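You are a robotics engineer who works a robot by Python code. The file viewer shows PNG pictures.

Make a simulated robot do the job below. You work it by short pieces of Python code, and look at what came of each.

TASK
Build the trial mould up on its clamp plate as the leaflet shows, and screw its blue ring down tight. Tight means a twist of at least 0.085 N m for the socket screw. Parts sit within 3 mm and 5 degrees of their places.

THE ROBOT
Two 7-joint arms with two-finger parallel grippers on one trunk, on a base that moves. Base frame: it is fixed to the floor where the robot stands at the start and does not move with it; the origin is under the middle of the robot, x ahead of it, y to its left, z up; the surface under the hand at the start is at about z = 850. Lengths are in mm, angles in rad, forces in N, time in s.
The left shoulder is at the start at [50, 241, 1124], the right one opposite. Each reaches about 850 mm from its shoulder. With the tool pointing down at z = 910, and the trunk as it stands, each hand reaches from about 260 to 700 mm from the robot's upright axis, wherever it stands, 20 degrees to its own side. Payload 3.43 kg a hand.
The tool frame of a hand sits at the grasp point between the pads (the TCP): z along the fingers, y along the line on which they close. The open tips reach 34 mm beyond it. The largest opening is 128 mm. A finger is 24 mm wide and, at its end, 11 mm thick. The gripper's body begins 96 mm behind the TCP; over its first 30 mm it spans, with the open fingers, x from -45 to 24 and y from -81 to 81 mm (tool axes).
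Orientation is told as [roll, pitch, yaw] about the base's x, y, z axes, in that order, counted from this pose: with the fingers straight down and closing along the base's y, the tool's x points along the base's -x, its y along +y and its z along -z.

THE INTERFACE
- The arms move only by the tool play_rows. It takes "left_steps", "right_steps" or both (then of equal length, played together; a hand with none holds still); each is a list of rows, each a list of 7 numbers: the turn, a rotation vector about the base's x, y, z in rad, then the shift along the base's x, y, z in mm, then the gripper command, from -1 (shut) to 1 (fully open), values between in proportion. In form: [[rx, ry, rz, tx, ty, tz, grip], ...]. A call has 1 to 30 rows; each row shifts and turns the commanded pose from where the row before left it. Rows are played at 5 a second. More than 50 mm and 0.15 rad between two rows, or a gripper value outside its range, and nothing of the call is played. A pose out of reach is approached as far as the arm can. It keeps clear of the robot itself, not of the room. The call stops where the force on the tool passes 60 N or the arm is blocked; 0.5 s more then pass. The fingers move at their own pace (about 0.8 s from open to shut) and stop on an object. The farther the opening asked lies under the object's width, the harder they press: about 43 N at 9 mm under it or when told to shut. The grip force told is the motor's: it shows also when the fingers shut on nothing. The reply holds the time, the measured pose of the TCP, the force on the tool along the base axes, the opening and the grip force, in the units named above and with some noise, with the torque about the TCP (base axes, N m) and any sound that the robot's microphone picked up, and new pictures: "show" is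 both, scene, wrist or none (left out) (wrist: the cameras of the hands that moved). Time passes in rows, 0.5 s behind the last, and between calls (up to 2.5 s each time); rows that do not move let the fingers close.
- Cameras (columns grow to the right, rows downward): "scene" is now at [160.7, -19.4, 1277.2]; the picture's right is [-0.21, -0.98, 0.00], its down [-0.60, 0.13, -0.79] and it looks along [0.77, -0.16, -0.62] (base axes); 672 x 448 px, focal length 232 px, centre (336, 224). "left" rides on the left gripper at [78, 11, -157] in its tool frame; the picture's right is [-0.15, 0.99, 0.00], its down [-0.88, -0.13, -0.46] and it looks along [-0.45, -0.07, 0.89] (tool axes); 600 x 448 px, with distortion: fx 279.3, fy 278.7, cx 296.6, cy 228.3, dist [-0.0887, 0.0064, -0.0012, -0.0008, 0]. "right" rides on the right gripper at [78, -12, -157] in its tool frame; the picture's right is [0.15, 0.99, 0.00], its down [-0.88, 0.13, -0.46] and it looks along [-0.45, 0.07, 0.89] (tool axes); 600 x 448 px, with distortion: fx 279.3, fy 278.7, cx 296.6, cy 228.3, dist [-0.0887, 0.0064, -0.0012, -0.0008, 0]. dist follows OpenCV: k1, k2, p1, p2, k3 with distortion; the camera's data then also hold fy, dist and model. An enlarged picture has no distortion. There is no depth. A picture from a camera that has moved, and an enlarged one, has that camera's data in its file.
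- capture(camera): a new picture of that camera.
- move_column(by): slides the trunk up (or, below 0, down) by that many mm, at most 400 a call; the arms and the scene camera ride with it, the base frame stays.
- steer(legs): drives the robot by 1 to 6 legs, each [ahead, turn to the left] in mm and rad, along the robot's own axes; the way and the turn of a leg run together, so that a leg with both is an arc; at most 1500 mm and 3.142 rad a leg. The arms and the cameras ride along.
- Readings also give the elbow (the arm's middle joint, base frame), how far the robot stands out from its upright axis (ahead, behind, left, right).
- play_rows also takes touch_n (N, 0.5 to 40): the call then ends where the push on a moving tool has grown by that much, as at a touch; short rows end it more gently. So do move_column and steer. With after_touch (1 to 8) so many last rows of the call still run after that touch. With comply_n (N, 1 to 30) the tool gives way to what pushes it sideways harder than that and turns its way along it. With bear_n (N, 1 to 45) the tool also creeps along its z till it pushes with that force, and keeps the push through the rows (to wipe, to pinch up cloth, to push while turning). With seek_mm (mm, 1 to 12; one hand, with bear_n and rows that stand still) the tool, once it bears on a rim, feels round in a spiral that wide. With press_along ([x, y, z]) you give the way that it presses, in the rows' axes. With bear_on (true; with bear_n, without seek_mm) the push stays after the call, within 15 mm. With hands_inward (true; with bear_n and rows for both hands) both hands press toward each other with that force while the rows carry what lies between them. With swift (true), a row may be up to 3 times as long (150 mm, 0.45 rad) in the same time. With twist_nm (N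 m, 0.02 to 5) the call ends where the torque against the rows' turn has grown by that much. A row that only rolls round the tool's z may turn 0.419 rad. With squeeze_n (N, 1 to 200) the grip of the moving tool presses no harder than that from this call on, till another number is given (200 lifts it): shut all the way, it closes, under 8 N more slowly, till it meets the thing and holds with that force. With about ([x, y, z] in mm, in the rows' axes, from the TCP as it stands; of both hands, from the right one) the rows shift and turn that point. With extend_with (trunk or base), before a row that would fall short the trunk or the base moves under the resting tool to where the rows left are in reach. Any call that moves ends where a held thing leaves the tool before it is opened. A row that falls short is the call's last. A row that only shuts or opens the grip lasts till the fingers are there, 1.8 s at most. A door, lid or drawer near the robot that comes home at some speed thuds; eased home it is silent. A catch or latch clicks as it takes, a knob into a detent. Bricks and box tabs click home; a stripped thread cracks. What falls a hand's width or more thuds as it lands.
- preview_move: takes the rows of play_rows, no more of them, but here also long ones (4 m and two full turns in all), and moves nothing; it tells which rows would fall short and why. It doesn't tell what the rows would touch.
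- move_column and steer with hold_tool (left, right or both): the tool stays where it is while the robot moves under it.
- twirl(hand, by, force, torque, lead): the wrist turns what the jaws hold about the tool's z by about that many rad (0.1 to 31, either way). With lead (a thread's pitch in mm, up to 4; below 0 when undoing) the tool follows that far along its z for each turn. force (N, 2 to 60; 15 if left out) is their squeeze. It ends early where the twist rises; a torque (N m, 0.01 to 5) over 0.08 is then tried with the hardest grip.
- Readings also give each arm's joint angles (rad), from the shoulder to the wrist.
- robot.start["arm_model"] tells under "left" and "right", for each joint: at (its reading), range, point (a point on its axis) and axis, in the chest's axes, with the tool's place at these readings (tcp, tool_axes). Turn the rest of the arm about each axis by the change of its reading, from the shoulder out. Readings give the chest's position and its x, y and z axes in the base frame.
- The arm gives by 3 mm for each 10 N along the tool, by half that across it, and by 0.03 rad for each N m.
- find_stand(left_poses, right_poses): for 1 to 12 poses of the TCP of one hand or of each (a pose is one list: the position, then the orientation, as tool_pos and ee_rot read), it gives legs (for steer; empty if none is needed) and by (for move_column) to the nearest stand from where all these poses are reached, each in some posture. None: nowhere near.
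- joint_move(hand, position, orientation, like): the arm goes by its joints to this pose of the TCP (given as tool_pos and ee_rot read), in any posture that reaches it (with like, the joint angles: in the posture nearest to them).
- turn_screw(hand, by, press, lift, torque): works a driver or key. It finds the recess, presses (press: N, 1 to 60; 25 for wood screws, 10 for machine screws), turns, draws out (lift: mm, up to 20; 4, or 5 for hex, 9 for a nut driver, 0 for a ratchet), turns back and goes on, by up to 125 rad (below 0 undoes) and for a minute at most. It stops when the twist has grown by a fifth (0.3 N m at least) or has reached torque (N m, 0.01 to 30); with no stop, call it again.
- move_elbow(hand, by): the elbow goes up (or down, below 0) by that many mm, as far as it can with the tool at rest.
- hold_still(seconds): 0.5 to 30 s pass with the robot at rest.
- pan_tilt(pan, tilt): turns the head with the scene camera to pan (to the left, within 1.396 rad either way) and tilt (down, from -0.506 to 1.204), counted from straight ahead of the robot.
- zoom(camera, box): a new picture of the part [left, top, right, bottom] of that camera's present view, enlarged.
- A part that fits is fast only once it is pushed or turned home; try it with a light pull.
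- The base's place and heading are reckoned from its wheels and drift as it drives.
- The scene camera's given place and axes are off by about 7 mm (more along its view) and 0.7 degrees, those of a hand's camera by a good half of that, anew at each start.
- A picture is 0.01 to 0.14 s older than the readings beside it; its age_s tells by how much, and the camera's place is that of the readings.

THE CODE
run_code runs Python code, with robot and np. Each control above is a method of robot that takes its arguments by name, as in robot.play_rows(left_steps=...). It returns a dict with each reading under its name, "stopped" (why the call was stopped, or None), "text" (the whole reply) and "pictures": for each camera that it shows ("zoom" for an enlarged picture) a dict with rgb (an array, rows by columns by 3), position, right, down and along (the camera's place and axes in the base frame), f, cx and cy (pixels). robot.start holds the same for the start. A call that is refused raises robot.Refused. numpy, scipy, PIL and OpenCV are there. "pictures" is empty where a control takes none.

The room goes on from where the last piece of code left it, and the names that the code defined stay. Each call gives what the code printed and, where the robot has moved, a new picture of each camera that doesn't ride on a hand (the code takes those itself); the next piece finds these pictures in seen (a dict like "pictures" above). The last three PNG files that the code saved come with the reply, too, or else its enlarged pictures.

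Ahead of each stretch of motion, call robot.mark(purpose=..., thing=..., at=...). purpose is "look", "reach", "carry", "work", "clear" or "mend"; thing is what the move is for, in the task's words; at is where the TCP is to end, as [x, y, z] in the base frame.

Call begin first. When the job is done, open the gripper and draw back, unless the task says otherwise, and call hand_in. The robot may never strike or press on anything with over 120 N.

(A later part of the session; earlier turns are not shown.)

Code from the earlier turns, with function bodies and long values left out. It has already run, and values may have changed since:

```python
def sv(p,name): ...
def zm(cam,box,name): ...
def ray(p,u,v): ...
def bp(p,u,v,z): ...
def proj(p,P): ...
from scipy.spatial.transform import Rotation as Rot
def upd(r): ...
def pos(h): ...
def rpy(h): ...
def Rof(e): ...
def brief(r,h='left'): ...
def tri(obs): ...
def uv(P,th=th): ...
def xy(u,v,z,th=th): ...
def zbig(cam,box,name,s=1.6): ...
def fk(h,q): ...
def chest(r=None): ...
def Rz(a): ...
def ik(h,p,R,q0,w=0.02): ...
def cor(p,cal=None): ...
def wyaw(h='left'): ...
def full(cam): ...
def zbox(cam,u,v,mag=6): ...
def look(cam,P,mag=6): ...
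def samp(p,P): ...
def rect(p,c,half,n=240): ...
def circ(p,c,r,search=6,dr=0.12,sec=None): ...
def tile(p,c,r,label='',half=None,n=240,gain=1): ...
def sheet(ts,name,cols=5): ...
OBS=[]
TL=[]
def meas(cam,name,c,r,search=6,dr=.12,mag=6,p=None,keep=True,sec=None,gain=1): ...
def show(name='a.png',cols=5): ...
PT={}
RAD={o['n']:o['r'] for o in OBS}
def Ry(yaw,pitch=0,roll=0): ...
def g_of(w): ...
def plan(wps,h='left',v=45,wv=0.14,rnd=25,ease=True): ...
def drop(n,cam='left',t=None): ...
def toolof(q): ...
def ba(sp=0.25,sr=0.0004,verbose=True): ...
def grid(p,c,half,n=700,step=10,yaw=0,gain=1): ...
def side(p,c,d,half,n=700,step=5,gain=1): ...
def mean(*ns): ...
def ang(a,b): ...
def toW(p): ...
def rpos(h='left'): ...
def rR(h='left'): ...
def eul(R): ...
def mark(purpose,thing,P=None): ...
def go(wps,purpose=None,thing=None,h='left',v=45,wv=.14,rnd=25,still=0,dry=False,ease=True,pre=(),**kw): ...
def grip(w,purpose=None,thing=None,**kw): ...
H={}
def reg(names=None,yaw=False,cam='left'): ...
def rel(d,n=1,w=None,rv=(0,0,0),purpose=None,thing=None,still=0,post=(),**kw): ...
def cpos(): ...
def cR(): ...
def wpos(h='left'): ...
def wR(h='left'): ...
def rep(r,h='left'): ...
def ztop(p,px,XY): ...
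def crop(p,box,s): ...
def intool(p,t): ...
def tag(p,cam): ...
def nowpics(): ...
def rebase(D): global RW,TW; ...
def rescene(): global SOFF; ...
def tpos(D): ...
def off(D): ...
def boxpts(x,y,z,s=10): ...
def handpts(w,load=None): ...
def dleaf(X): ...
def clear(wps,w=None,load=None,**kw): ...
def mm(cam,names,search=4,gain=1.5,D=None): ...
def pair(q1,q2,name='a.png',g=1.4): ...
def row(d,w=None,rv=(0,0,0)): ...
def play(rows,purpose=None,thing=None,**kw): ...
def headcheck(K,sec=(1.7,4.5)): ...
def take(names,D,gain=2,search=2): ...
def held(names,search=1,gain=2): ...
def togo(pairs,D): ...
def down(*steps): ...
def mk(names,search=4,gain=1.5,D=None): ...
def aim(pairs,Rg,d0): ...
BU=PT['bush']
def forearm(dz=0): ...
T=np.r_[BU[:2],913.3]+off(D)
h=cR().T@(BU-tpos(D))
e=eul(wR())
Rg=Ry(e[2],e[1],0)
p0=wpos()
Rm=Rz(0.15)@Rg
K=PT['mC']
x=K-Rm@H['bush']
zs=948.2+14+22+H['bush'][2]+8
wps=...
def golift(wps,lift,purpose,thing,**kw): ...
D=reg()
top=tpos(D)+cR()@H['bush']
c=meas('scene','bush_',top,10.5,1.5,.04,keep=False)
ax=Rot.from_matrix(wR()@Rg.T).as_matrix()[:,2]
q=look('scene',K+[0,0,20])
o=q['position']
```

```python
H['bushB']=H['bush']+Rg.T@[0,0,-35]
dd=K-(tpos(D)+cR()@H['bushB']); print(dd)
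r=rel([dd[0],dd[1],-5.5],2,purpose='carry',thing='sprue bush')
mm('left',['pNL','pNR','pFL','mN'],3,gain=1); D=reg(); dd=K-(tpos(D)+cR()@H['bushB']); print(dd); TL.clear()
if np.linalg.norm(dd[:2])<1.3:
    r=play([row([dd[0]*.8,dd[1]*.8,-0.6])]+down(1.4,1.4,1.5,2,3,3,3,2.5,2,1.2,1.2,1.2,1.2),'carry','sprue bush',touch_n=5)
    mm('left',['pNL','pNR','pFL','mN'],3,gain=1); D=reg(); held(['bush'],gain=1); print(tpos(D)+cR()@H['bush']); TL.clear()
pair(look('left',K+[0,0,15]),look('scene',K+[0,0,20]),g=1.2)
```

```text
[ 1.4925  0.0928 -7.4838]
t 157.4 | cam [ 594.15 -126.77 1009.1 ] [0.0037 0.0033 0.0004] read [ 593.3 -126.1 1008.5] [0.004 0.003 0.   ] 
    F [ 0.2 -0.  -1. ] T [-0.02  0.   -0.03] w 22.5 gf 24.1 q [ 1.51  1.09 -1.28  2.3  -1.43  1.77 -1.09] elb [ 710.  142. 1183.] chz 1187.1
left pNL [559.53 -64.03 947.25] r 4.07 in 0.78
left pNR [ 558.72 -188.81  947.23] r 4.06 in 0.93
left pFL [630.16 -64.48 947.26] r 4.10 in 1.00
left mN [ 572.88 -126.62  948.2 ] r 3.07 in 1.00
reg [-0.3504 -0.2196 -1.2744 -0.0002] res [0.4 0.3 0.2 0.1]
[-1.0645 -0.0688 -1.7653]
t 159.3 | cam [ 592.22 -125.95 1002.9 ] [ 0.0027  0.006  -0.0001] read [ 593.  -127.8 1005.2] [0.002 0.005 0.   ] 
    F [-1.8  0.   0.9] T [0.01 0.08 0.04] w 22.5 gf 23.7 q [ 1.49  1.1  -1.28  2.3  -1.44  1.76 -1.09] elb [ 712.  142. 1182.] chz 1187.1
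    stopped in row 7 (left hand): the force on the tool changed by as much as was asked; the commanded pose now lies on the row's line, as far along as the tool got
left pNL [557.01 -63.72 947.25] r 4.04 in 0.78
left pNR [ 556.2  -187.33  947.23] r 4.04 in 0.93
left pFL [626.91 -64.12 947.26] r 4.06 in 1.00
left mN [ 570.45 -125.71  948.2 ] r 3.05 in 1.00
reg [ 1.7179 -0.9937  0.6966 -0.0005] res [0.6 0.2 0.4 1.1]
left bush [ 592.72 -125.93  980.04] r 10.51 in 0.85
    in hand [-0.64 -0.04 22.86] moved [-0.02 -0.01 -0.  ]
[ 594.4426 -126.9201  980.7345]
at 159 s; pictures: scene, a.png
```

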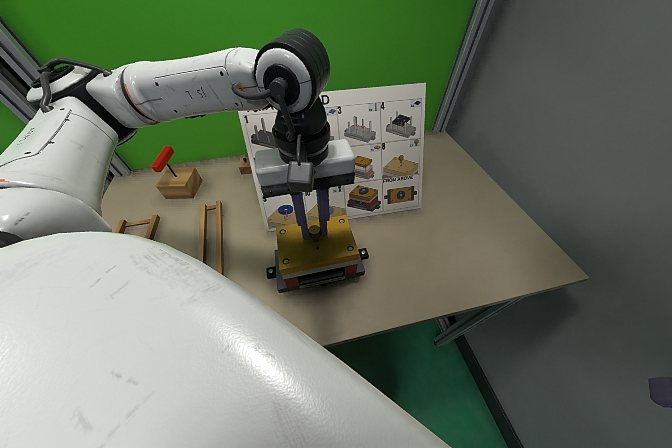

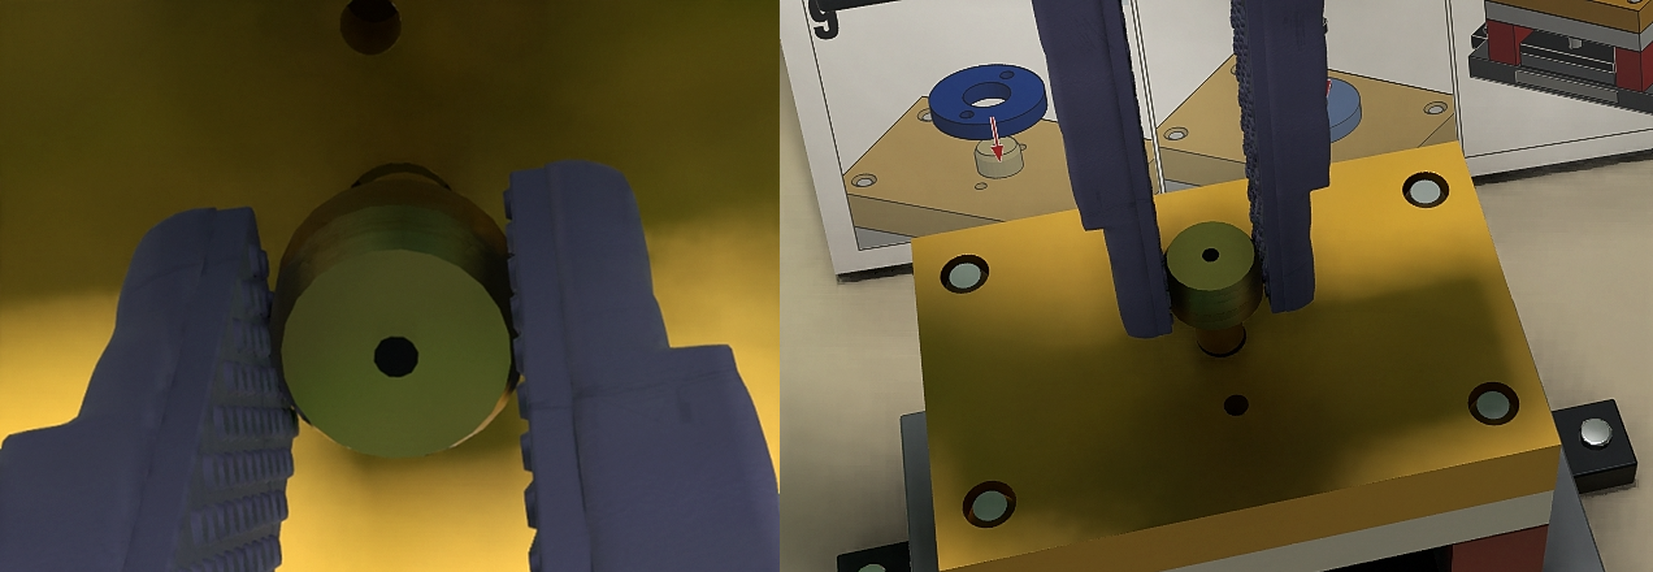

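```python
r=play([row([-1.2,0,0.2]),row([0,0,-0.5])]+down(1,1.2,1.5,2,2.5,2.5,2.5,2,1.5,1.2,1.2,1.2,1.2),'carry','sprue bush',touch_n=7)
mm('left',['pNL','pNR','pFL','mN'],3,gain=1); D=reg(['pNL','pNR','pFL']); held(['bush'],gain=1); print(tpos(D)+cR()@H['bush']); TL.clear()
pair(look('left',K+[0,0,15]),look('scene',K+[0,0,20]),g=1.2)
```

```text
t 162.9 | cam [ 592.5  -125.18  985.23] [ 0.0011  0.0033 -0.0017] read [ 592.3 -125.8  986.5] [0.002 0.003 0.   ] 
    F [ 0.1 -0.3  1. ] T [0.01 0.   0.03] w 22.5 gf 24.2 q [ 1.45  1.1  -1.3   2.31 -1.5   1.73 -1.09] elb [ 714.  147. 1173.] chz 1187.1
    stopped in row 15 (left hand): the force on the tool changed by as much as was asked; the commanded pose now lies on the row's line, as far along as the tool got
left pNL [558.34 -62.7  947.25] r 4.13 in 0.83
left pNR [ 557.25 -187.15  947.23] r 4.06 in 0.96
left pFL [628.51 -63.32 947.26] r 4.07 in 1.00
left mN [ 571.58 -125.2   948.2 ] r 3.06 in 1.00
reg [ 0.849  -1.6179 -0.4828  0.0003] res [0.5 0.3 0.3]
left bush [ 593.07 -125.19  962.37] r 10.52 in 0.94
    in hand [-0.65 -0.03 22.86] moved [-0.    0.01  0.  ]
[ 593.9223 -126.8125  961.8871]
at 163 s; pictures: scene, a.png
```

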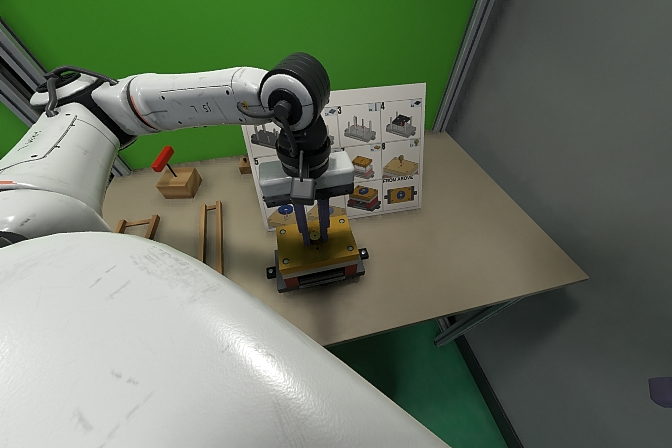

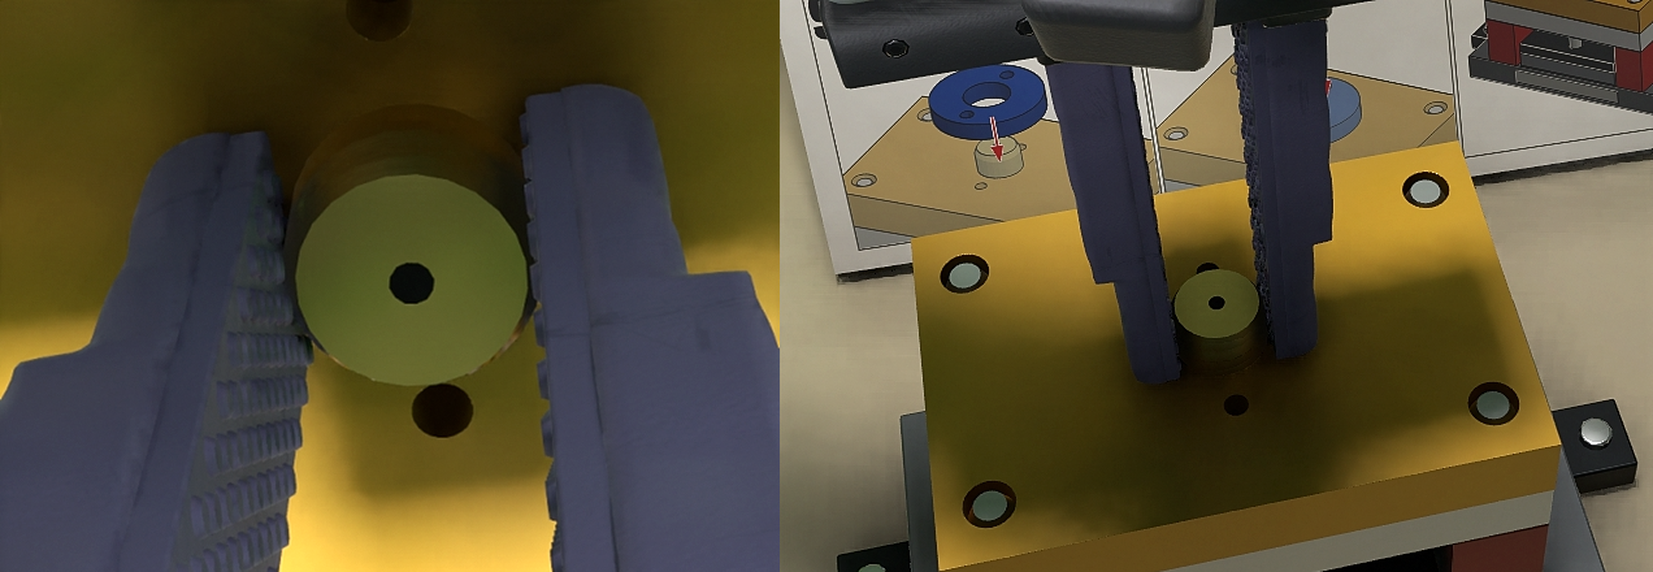

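```python
r=grip(40,'clear','sprue bush')
mm('left',['pNL','pNR','pFL'],3,gain=1); D=reg()
OBS[:]=[o for o in OBS if o['n'] not in ('mC','mN','mF','eL','eR')]
for n in ('mN','mF'): PT[n]=meas('left',n,PT[n]-D[:3],3.05,1.5,.05,keep=False)+D[:3]
RAD['bT']=10.5; PT['bT']=meas('left','bT',np.r_[PT['mC'][:2],962.2]-D[:3],10.5,1.5,.05,keep=False)+D[:3]; print(PT['mN'],PT['mF'],PT['bT']); TL.clear()
p0=wpos()
r=go([((p0[0],p0[1],1000),None,60),((p0[0],p0[1],1015),-0.25,84)],'clear','sprue bush',rnd=5)
mark('reach','blue ring',[567,123,1015])
r=upd(robot.steer(legs=[[0,0.63]])); rep(r); print(r['robot x, y, heading'])
sv(full('left'),'a.png')
```

```text
t 163.7 | cam [ 592.5  -125.17  985.23] [ 0.0012  0.0033 -0.0017] read [ 592.3 -125.7  986.5] [0.002 0.003 0.   ] 
    F [-0.1 -0.3  0.4] T [-0.03 -0.01  0.02] w 39.6 gf 0.1 q [ 1.45  1.1  -1.3   2.31 -1.5   1.73 -1.09] elb [ 714.  147. 1173.] chz 1187.1
    left_mean force: [0.09, -0.09, 0.33]
left pNL [558.35 -62.71 947.25] r 4.12 in 0.79
left pNR [ 557.28 -187.16  947.23] r 4.06 in 0.94
left pFL [628.53 -63.33 947.26] r 4.07 in 1.00
reg [ 0.8309 -1.6056 -0.4842  0.0003] res [0.5 0.3 0.2]
left mN [ 571.48 -125.13  948.68] r 3.08 in 0.99
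left mF [ 613.6  -125.44  948.68] r 3.06 in 1.00
left bT [ 592.85 -125.1   962.68] r 10.51 in 0.85
[ 572.3064 -126.7402  948.2   ] [ 614.4291 -127.0412  948.2   ] [ 593.6811 -126.704   962.2   ]
t 164.9 | cam [ 593.16 -126.44 1013.46] [-0.0007 -0.0019 -0.2536] read [ 592.5 -125.9 1013.9] [-0.001 -0.006 -0.252] 
    F [ 1.5 -0.9 -0.6] T [-0.01 -0.01 -0.01] w 83.7 gf 0.1 q [ 1.5   1.09 -1.24  2.3  -1.42  1.79 -1.33] elb [ 712.  141. 1180.] chz 1187.1
    err [ 0.37 -0.6  -1.26] [-0.0018 -0.0036 -0.0026]
t 167.1 | cam [ 568.81  118.31 1013.49] [-0.0017 -0.0022  0.366 ] read [ 568.7  118.  1013.5] [ 0.    -0.005  0.366] 
    F [ 0.  -0.9  0.1] T [ 0.04  0.01 -0.02] w 83.7 gf 0.0 q [ 1.5   1.09 -1.24  2.3  -1.42  1.79 -1.33] elb [ 511.  407. 1184.] chz 1187.1
[169.2, -111.9, -0.601]
at 167 s; pictures: scene, a.png
```

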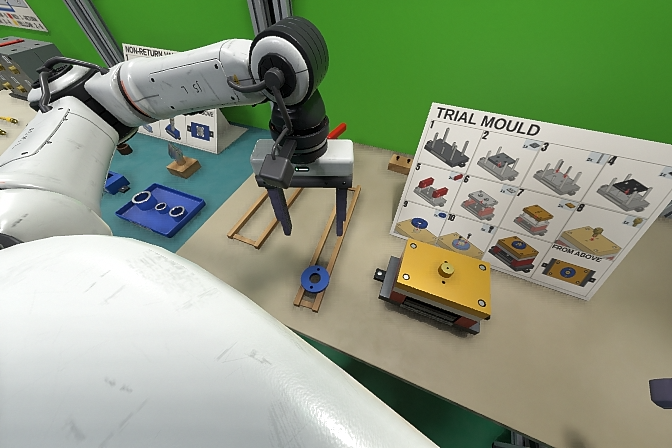

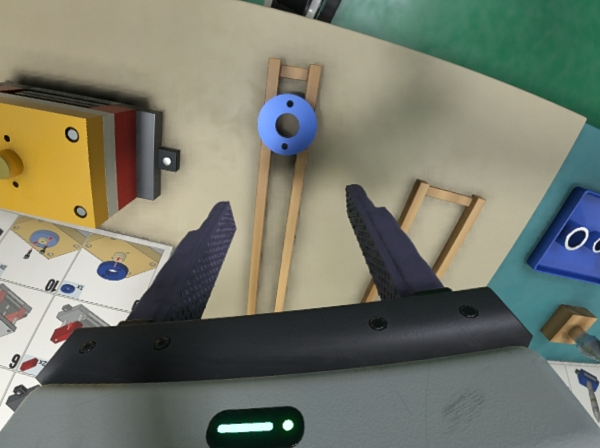

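```python
SOFF=np.zeros(3); RAD['riC']=12.28; RAD['riN']=RAD['riF']=3.4
mm('scene',['pNL','pNR','pFL','pFR','riC'],6,gain=1); mm('left',['pNL','pFL','riC','riN','riF'],6,gain=1)
Ds=reg(cam='scene',yaw=True); Dl=reg(yaw=True); show('b.png',5)
assert np.abs(Ds-Dl)[:2].max()<4 and abs(Ds[3]-Dl[3])<.006
rebase(0.6*Dl+0.4*Ds); rescene(); D=reg()
RI=PT['riC']; yr=ang('riN','riF'); print(RI,yr)
q=look('scene',RI); o=q['position']; dr_=(o-RI)*[1,1,0]; dr_/=np.linalg.norm(dr_)
sheet([grid(look('left',RI,5),RI-D[:3],45,yaw=yr,step=5),side(q,RI+dr_*32,None,20,step=2,gain=2)],'a.png',2)
wps=[((RI[0],RI[1],960),yr,84),((RI[0],RI[1],916),yr,84)]
go(wps+[((RI[0],RI[1],898),yr,84)],dry=True)
```

```text
scene pNL [557.85 -62.41 947.25] r 4.13 in 1.00
scene pNR [ 557.34 -186.44  947.23] r 4.09 in 1.00
scene pFL [627.91 -62.65 947.26] r 4.12 in 1.00
scene pFR [ 627.38 -186.68  947.25] r 4.10 in 1.00
scene riC [525.65 106.5  873.33] r 12.24 in 0.94
left pNL [558.06 -64.08 947.25] r 4.08 in 1.00
left pFL [628.15 -64.35 947.26] r 4.07 in 1.00
left riC [525.83 105.01 873.33] r 12.31 in 1.00
left riN [504.84 103.2  873.32] r 3.41 in 1.00
left riF [546.8  106.77 873.34] r 3.40 in 1.00
reg [ 1.7391 -2.1225  0.1041 -0.0035] res [0.1 0.  0.1 0.  0.1]
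reg [ 1.6469 -0.5804 -0.1486 -0.0035] res [0.2 0.2 0.1 0.3 0.1]
reg [ 0.0588 -0.9257  0.1018 -0.0001] res [0.1 0.  0.1 0.1 0.1]
SOFF [ 0.0455 -0.927   0.1018]
reg [-0.0335  0.6124 -0.1554  0.    ] res [0.2 0.2 0.1 0.3 0.1]
[527.3933 104.574  873.3294] 0.08237642515978955
5 rows: every row is in reach
at 167 s; pictures: scene, b.png, a.png
```

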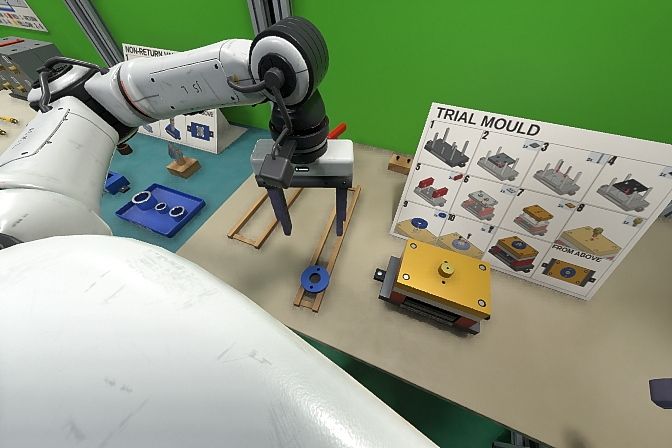

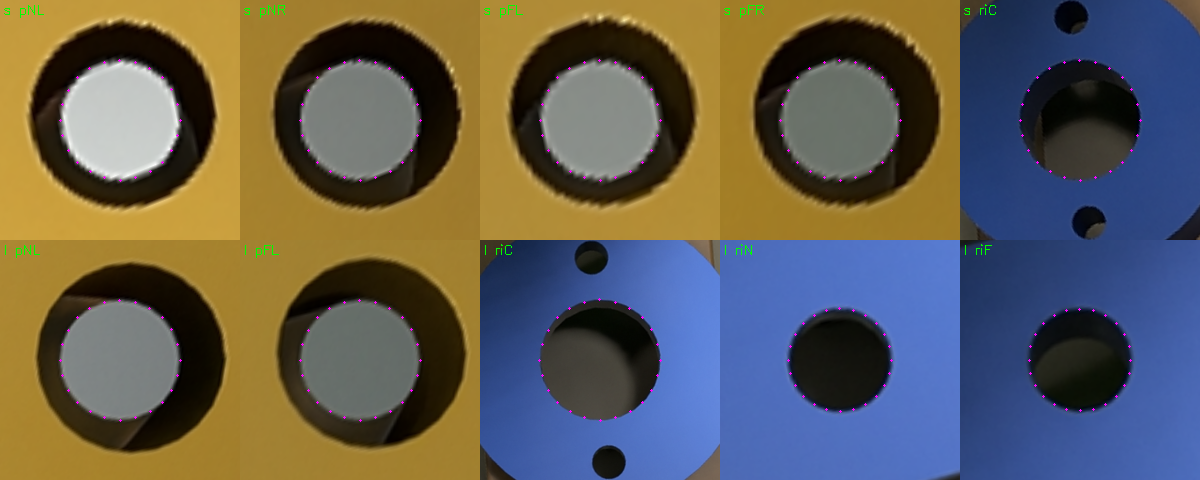

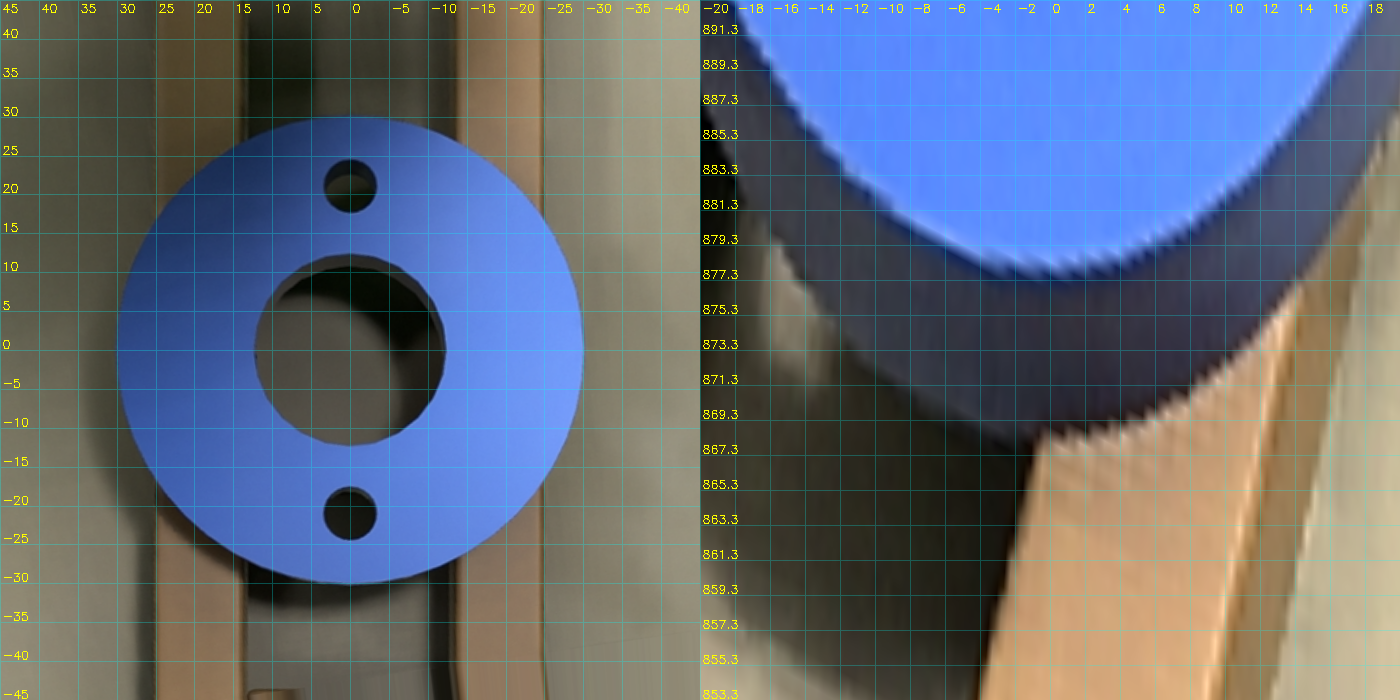

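```python
T=np.r_[RI[:2],899.3]+off(D)
r=go([(T+[0,0,55],yr,80),(T,yr,78)],'reach','blue ring',v=32)
RN=['riC','riN','riF']
mm('left',RN,4,gain=1); D=reg(); h=cR().T@(RI-tpos(D)); print(tpos(D),h)
show('b.png'); sv(full('left'),'a.png')
```

```text
t 168.7 | cam [527.68 104.9  899.32] [0.0058 0.0016 0.0817] read [526.9 104.7 900.1] [ 0.004 -0.001  0.079] 
    F [-0.6 -0.3 -0.3] T [ 0.    0.04 -0.02] w 79.3 gf 0.1 q [ 1.22  1.07 -1.42  2.44 -1.8   1.6  -1.48] elb [ 510.  401. 1135.] chz 1187.1
    err [-0.2   0.99  0.36] [ 0.0048  0.0007 -0.0021]
left riC [528.07 104.62 873.33] r 12.31 in 0.94
left riN [507.11 102.9  873.32] r 3.40 in 0.99
left riF [549.04 106.36 873.34] r 3.41 in 0.97
reg [-0.5747 -0.0776 -0.1938  0.    ] res [0.2 0.1 0.1]
[527.1032 104.8258 899.1224] [-0.3088 -0.4233 25.7905]
at 169 s; pictures: scene, b.png, a.png
```

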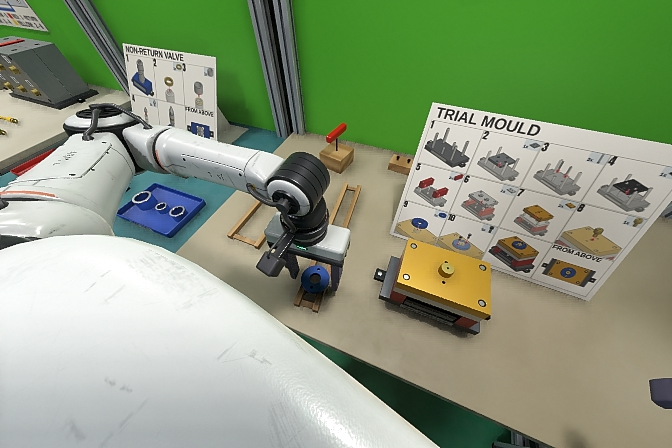

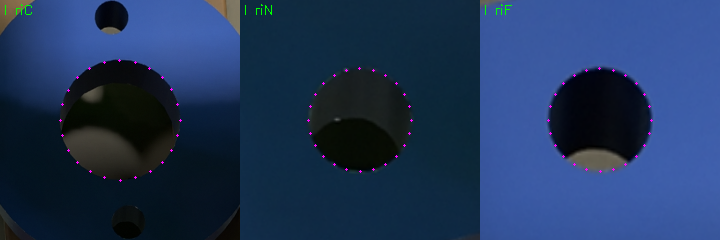

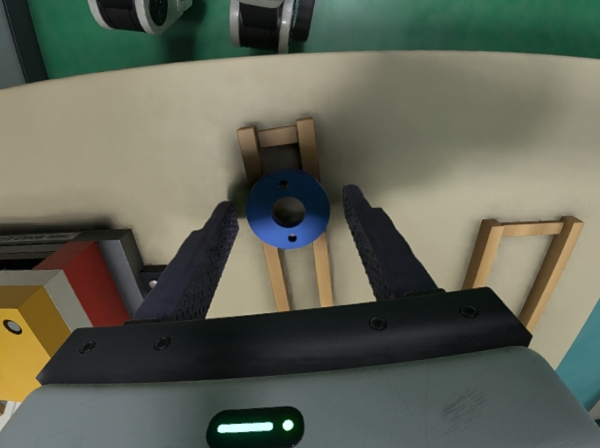

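```python
r=grip(0,'reach','blue ring',squeeze_n=25)
take(RN,D,gain=1.5,search=3); e=eul(wR()); Rg=Ry(e[2],e[1],0); print(e)
p0=wpos()
r=go([((p0[0],p0[1],930),Rg,0),((567,120,1014),Rz(0.53)@Rg,0)],'carry','blue ring',rnd=14)
mark('carry','blue ring',[593,-127,1014])
r=upd(robot.steer(legs=[[0,-0.62]])); rep(r); print(r['robot x, y, heading'])
SOFF=np.zeros(3)
mm('scene',['pNL','pNR','pFL','pFR'],7,gain=1); mm('left',['pNL','pNR'],7,gain=1)
Ds=reg(cam='scene',yaw=True); Dl=reg(yaw=True); held(RN,gain=1.5); show('b.png',6); sv(full('left'),'a.png')
```

```text
t 170.0 | cam [527.59 104.7  899.12] [0.0049 0.0016 0.0813] read [526.8 104.5 899.9] [ 0.004 -0.001  0.079] 
    F [ 0.4 -0.6  1.3] T [0. 0. 0.] w 59.0 gf 24.9 q [ 1.22  1.07 -1.42  2.44 -1.8   1.6  -1.48] elb [ 510.  401. 1135.] chz 1187.1
    left_mean force: [0.43, 0.16, 0.02]
left riC [527.96 104.91 873.52] r 12.30 in 0.94
    [-0.42  0.06 25.6 ]
left riN [507.07 103.22 873.52] r 3.41 in 0.94
    [20.53  0.07 25.64]
left riF [548.9  106.65 873.54] r 3.41 in 0.97
    [-21.44   0.09  25.55]
[0.0044 0.0003 0.0801]
t 171.8 | cam [ 565.87  118.51 1013.28] [-0.0053 -0.004   0.6131] read [ 566.9  118.3 1015.2] [-0.005 -0.003  0.613] 
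    F [-0.1 -0.1 -0.4] T [-0.04  0.    0.  ] w 59.0 gf 25.3 q [ 1.51  1.09 -1.24  2.31 -1.41  1.79 -1.07] elb [ 512.  406. 1183.] chz 1184.2
    err [-0.46 -1.65  0.53] [-0.002  -0.0061  0.0029]
t 173.9 | cam [ 590.82 -125.97 1012.52] [-0.0041 -0.0023 -0.004 ] read [ 591.7 -124.7 1013.2] [-0.006 -0.004 -0.006] 
    F [ 0.2  0.8 -0.4] T [-0.03 -0.02  0.  ] w 59.0 gf 25.1 q [ 1.51  1.09 -1.24  2.32 -1.41  1.79 -1.07] elb [ 716.  140. 1180.] chz 1184.2
[166.2, -111.6, -1.223]
scene pNL [560.57 -66.46 947.25] r 4.09 in 0.96
scene pNR [ 559.08 -190.64  947.23] r 4.12 in 0.97
scene pFL [630.79 -67.28 947.26] r 4.15 in 1.00
scene pFR [ 629.29 -191.46  947.25] r 4.14 in 0.97
left pNL [558.49 -67.29 947.25] r 4.05 in 0.79
left pNR [ 556.91 -191.24  947.23] r 4.04 in 0.94
reg [-1.1434  2.1436 -0.3327  0.0044] res [0.1 0.1 0.1 0.1]
reg [0.7664 2.9142 0.1402 0.0052] res [0. 0.]
left riC [ 591.31 -126.    986.92] r 12.28 in 0.99
    in hand [-0.44  0.07 25.6 ] moved [-0.01  0.02 -0.  ]
left riN [ 570.34 -125.95  986.84] r 3.38 in 1.00
    in hand [20.53  0.04 25.64] moved [-0.   -0.03  0.  ]
left riF [ 612.29 -126.07  987.02] r 3.42 in 0.97
    in hand [-21.42   0.09  25.55] moved [ 0.02 -0.   -0.  ]
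at 174 s; pictures: scene, b.png, a.png
```

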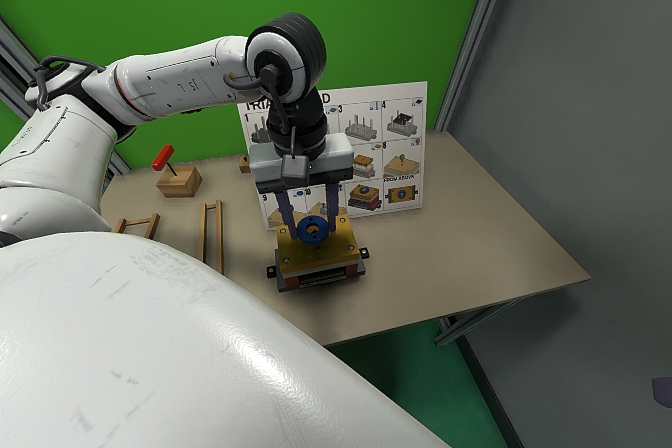

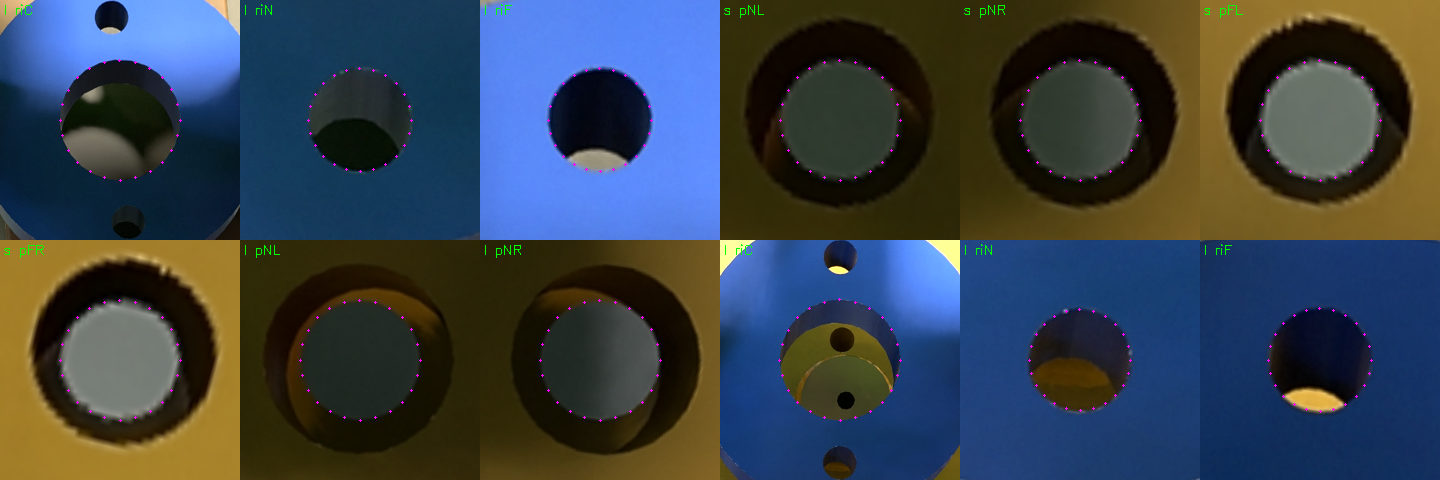

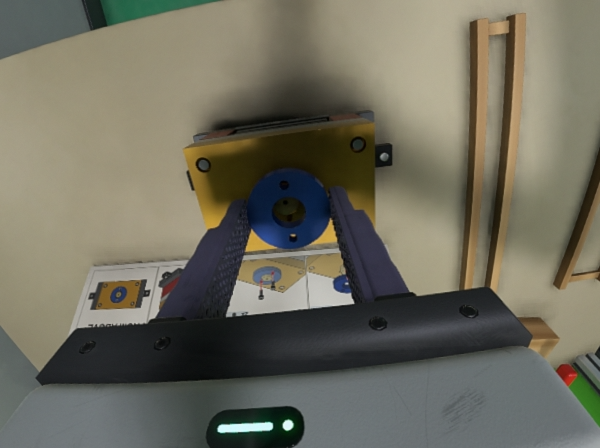

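```python
rebase(0.6*Dl+0.4*Ds); rescene(); D=reg()
PR=[('riN','mN'),('riF','mF'),('riC','bT')]; x=togo(PR,D)
r=rel([x[0],x[1],-12.5],2,rv=(0.004,0.002,x[2]),purpose='carry',thing='blue ring')
mm('left',['pNL','pNR'],3,gain=1); D=reg(); x=togo(PR,D)
c=meas('left','bT_',PT['bT']-D[:3],2.0,1,.1,keep=False,gain=2); print(c+D[:3]-PT['bT'])
show('b.png'); pair(look('left',K+[0,0,20],4),look('scene',K+[0,0,20]),g=1.2)
```

```text
reg [-1.1464 -0.4619 -0.332  -0.0005] res [0.1 0.1 0.1 0.1]
SOFF [-1.1484 -0.4629 -0.332 ]
reg [0.7561 0.3005 0.1561 0.0001] res [0.1 0.1]
to go [ 1.3956 -3.7216 -0.0094] res [ 0.2   0.06  0.02  0.06 -0.21 -0.12] z [np.float64(987.0), np.float64(987.2), np.float64(987.1)]
t 174.8 | cam [ 593.57 -125.73 1000.86] [-0.0028 -0.0016 -0.0072] read [ 592.8 -125.9 1001.2] [-0.003 -0.004 -0.009] 
    F [-0.1  0.1 -1.6] T [0.03 0.   0.01] w 59.0 gf 25.1 q [ 1.48  1.09 -1.26  2.31 -1.45  1.77 -1.09] elb [ 712.  143. 1175.] chz 1184.2
left pNL [559.68 -63.16 947.25] r 4.08 in 0.74
left pNR [ 558.77 -187.67  947.23] r 4.06 in 0.93
reg [-0.5426 -1.1764 -0.7287 -0.    ] res [0.2 0.1]
to go [-0.0398  0.0837 -0.0011] res [ 0.2   0.06  0.02  0.06 -0.21 -0.12] z [np.float64(974.5), np.float64(974.6), np.float64(974.5)]
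left bT_ [ 594.26 -125.55  962.93] r 2.01 in 1.00
[ 0.0387 -0.0239  0.    ]
at 175 s; pictures: scene, b.png, a.png
```

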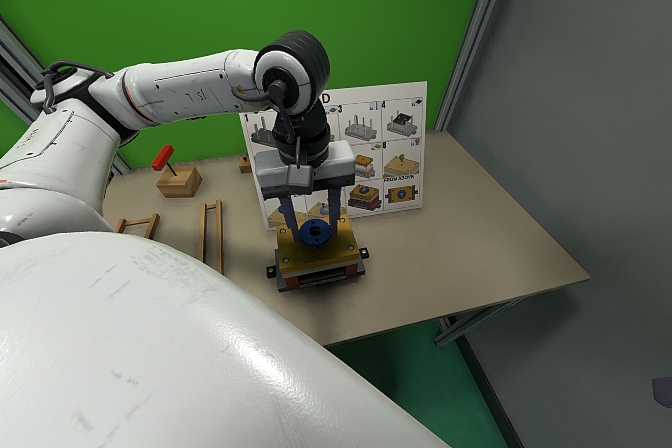

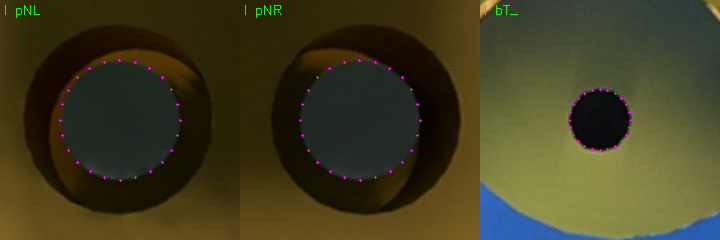

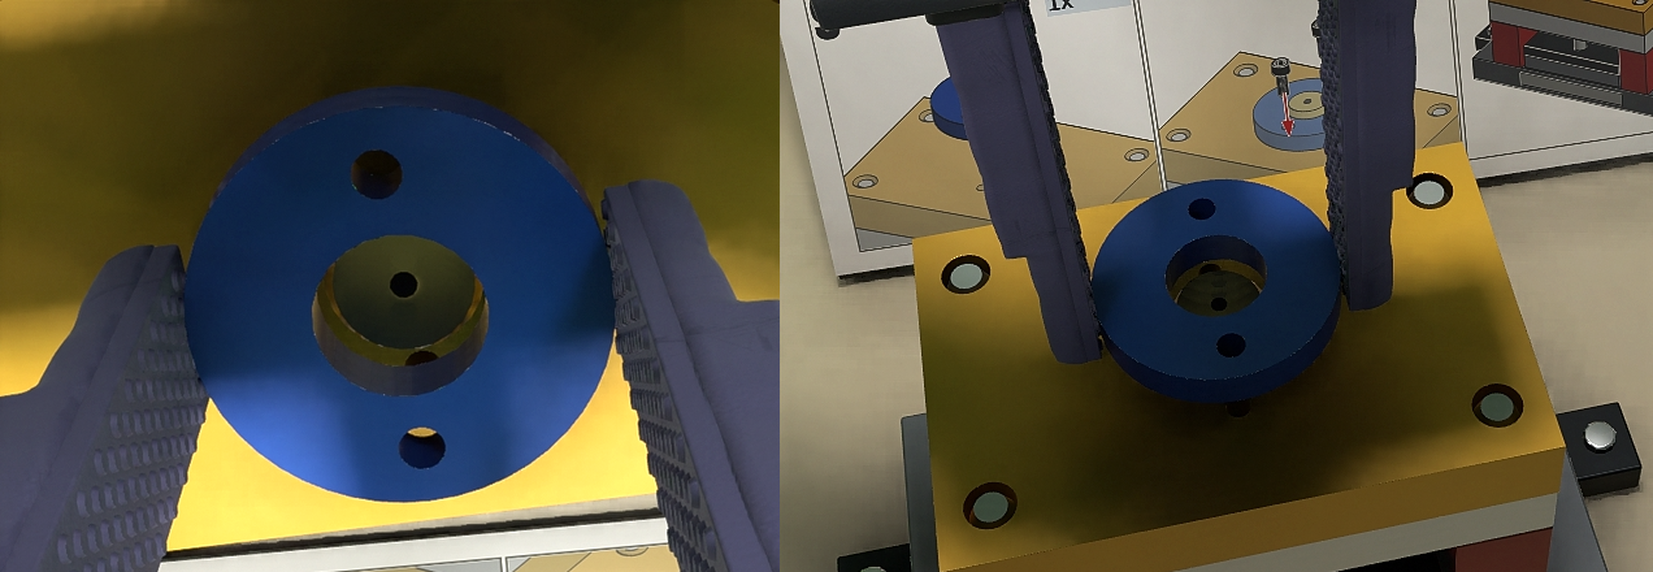

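```python
r=play([row([-0.2,0,-1.2])]+down(1.2,1.2,1.5,2,2.2,2.2,2,1.4,1.2,1.2,1.2,1.2),'carry','blue ring',touch_n=7)
mm('left',['pNL','pNR'],3,gain=1); D=reg(); held(RN,gain=1.5); x=togo(PR,D)
show('b.png'); pair(look('left',K+[0,0,10],4),look('scene',K+[0,0,20]),g=1.2)
```

```text
t 178.2 | cam [ 591.41 -125.93  984.51] [-0.004  -0.0034 -0.0086] read [ 593.4 -125.8  984.6] [-0.003 -0.004 -0.009] 
    F [ 0.4 -1.   0.4] T [ 0.02  0.03 -0.02] w 59.0 gf 25.2 q [ 1.44  1.1  -1.28  2.32 -1.5   1.74 -1.09] elb [ 711.  146. 1168.] chz 1184.2
    stopped in row 13 (left hand): the force on the tool changed by as much as was asked; the commanded pose now lies on the row's line, as far along as the tool got
left pNL [557.66 -63.38 947.25] r 4.12 in 0.85
left pNR [ 556.57 -187.88  947.23] r 4.05 in 0.93
reg [ 1.5501 -0.9402 -0.6513  0.0004] res [0.3 0.4]
left riC [ 591.99 -125.99  958.91] r 12.32 in 0.82
    in hand [-0.5   0.05 25.6 ] moved [-0.06 -0.03  0.  ]
left riN [ 570.98 -125.83  958.8 ] r 3.38 in 1.00
    in hand [20.51  0.03 25.64] moved [-0.01 -0.01  0.  ]
left riF [ 612.94 -126.13  959.03] r 3.40 in 1.00
    in hand [-21.44   0.08  25.55] moved [-0.03 -0.    0.  ]
to go [-0.05    0.0951 -0.0002] res [ 0.18  0.07  0.01  0.07 -0.19 -0.13] z [np.float64(958.2), np.float64(958.4), np.float64(958.3)]
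at 178 s; pictures: scene, b.png, a.png
```

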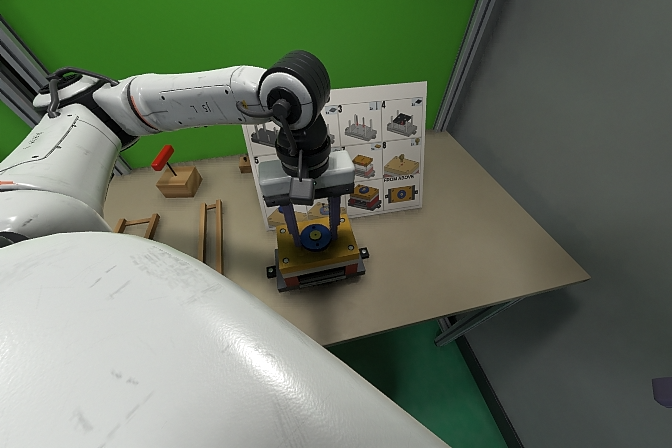

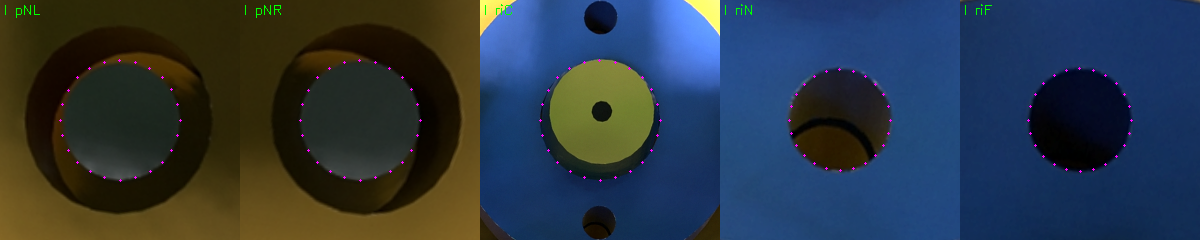

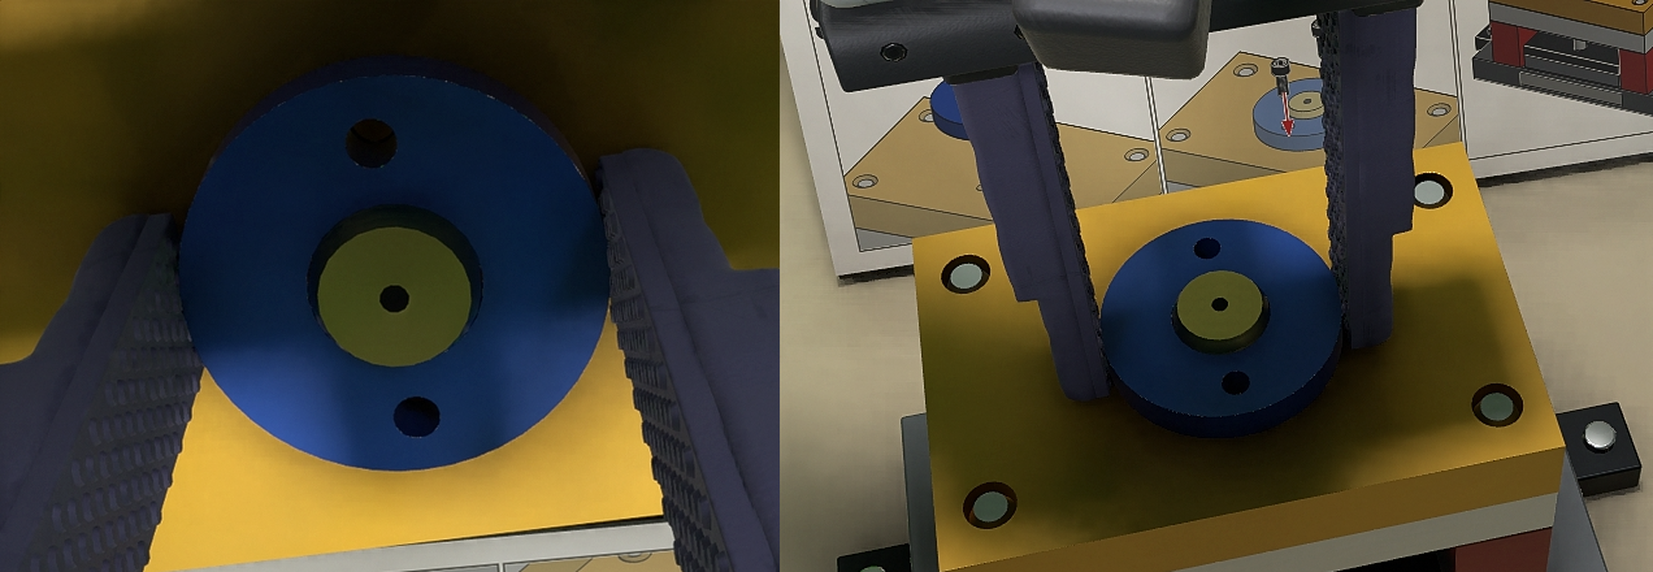

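```python
r=grip(74,'clear','blue ring')
SB=PT['scrB']; print(PT['scrA'],SB)
p0=wpos()
wps=[((p0[0],p0[1],1025),None,74),((680,10,1040),0,50),((800,85,1035),0,26),((955,72,1000),-0.05,22),((SB[0],SB[1],950),-0.1,22),((SB[0],SB[1],928),-0.1,22)]
clear(wps+[((SB[0],SB[1],913),-0.1,22)]); go(wps+[((SB[0],SB[1],913),-0.1,22)],dry=True)
r=go(wps,'reach','socket screw'); print(forearm(),forearm(-14))
mm('left',['pinAh','pinBh','scrA','scrB'],4,gain=2.5); D=reg(['pinAh','pinBh']); print(tpos(D))
mm('scene',['pNL','pNR','pFL','pFR'],2,gain=1); Ds=reg(cam='scene')
for n,m in (('hN','mN'),('hF','mF')): RAD[n]=3.4; PT[n]=meas('scene',n,PT[m]+[0,0,10],3.4,1.5,.05,keep=False)+Ds[:3]
show('b.png'); sv(full('left'),'a.png'); sv({'rgb':np.clip(look('left',SB)['rgb']*1.8,0,255)},'c.png')
```

```text
t 178.9 | cam [ 591.42 -125.99  984.49] [-0.0037 -0.0032 -0.0087] read [ 593.3 -125.8  984.5] [-0.003 -0.004 -0.009] 
    F [-0.2 -0.1 -0.5] T [-0.01 -0.    0.02] w 74.2 gf 0.1 q [ 1.44  1.1  -1.28  2.32 -1.5   1.74 -1.09] elb [ 711.  146. 1168.] chz 1184.2
    left_mean force: [-0.01, -0.2, 0.49]
[992.2793  33.2185 886.5544] [988.9469  -1.9355 886.5796]
leaflet [  32.  140.  888.   78. 1015.] wall 35.0
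16 rows: every row is in reach
t 182.4 | cam [987.75  -1.34 927.4 ] [ 0.0009  0.0025 -0.0983] read [988.   -1.9 928. ] [-0.001  0.002 -0.099] 
    F [ 0.1 -0.7  1.1] T [ 0.02 -0.03  0.05] w 22.8 gf 0.0 q [ 1.39  1.02 -1.26  0.7  -1.75  1.6  -2.75] elb [ 716.  124. 1160.] chz 1184.6
    err [-1.05  0.22 -0.21] [0.0002 0.0022 0.0012]
83.70370914352317 77.60790580281015
left pinAh [979.63 -81.27 876.27] r 6.86 in 1.00
left pinBh [ 976.1  -121.08  876.28] r 6.86 in 1.00
left scrA [990.54  33.56 886.55] r 4.77 in 0.86
left scrB [987.44  -1.73 886.58] r 4.79 in 0.83
reg [ 1.5948 -0.3892  0.515   0.0001] res [0.2 0.1]
[989.3443  -1.7297 927.9139]
scene pNL [559.   -64.57 947.25] r 4.13 in 1.00
scene pNR [ 558.08 -188.63  947.23] r 4.14 in 0.96
scene pFL [629.14 -65.05 947.26] r 4.13 in 0.97
scene pFR [ 628.16 -189.09  947.25] r 4.14 in 0.97
reg [-0.0127  0.0331 -0.0137 -0.    ] res [0.  0.1 0.  0.1]
scene hN [ 572.5 -126.8  958.2] r 3.30 in 0.89
scene hF [ 614.61 -127.05  958.2 ] r 3.31 in 0.96
at 182 s; pictures: scene, b.png, a.png, c.png
```

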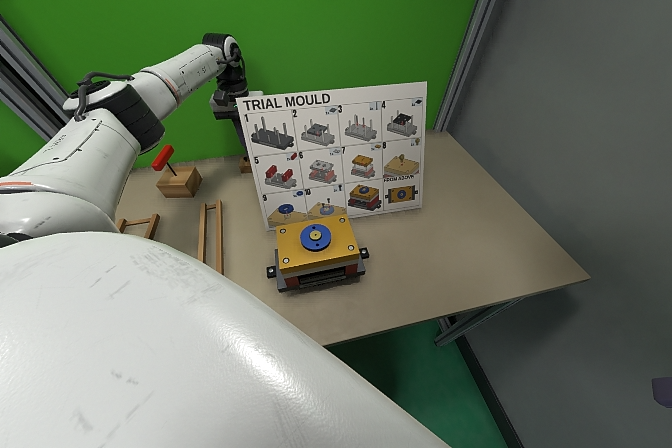

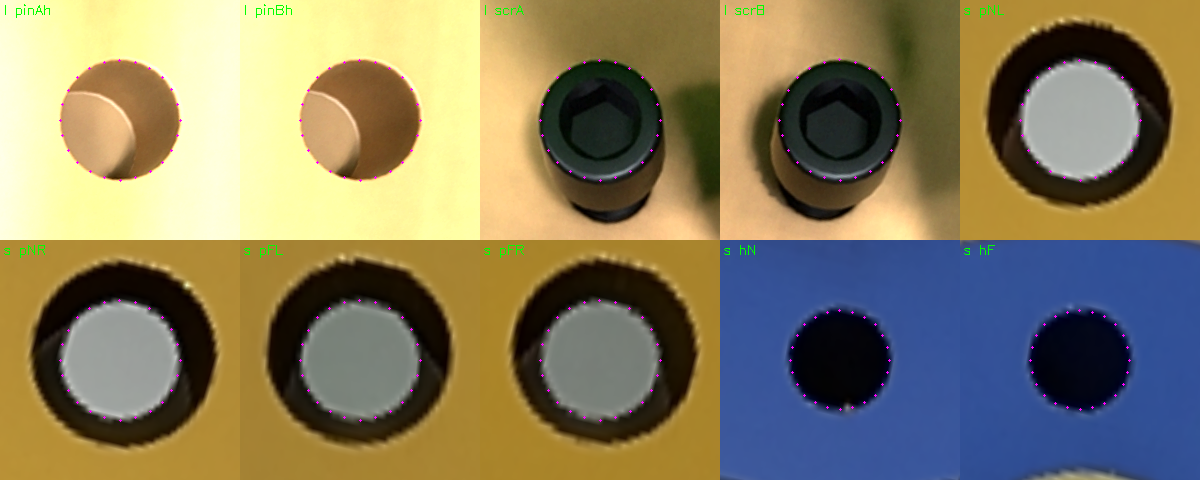

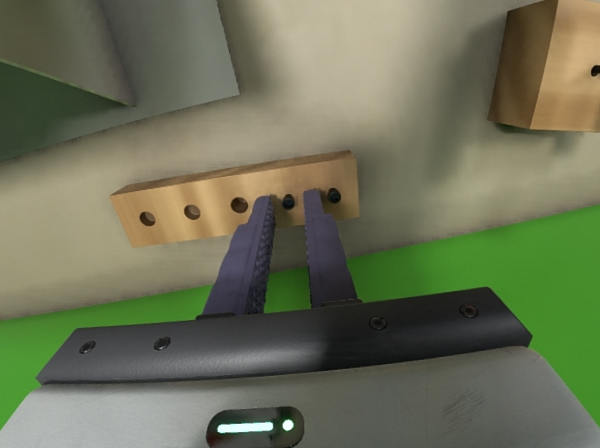

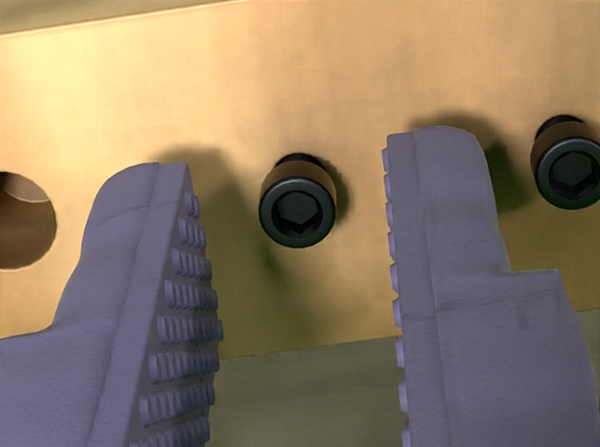

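```python
T=np.r_[SB[:2],914.0]+off(D)
r=go([(T,None,22)],'reach','socket screw',v=8)
mm('left',['pinAh','pinBh','scrB'],3,gain=2.5); D=reg(); h=cR().T@(SB-tpos(D)); print(tpos(D),h)
show('b.png')
```

```text
t 183.4 | cam [988.6  -2.2 912.1] [-0.001  -0.0011 -0.0981] read [986.9  -3.2 912.9] [-0.002  0.    -0.099] 
    F [0.  0.4 0.2] T [-0.02  0.01  0.01] w 22.8 gf 0.1 q [ 1.36  1.02 -1.26  0.7  -1.74  1.57 -2.74] elb [ 712.  124. 1156.] chz 1184.5
    err [-0.01 -0.94 -1.26] [-0.0017 -0.0026  0.0001]
left pinAh [980.85 -80.65 876.27] r 6.84 in 1.00
left pinBh [ 977.31 -120.33  876.28] r 6.82 in 1.00
left scrB [988.63  -1.46 886.58] r 4.77 in 0.82
reg [-0.1514 -0.3581  1.4961  0.0008] res [0.6 0.5 1.1]
[988.4507  -2.5533 913.594 ] [-0.4031  0.6897 27.0142]
at 183 s; pictures: scene, b.png
```

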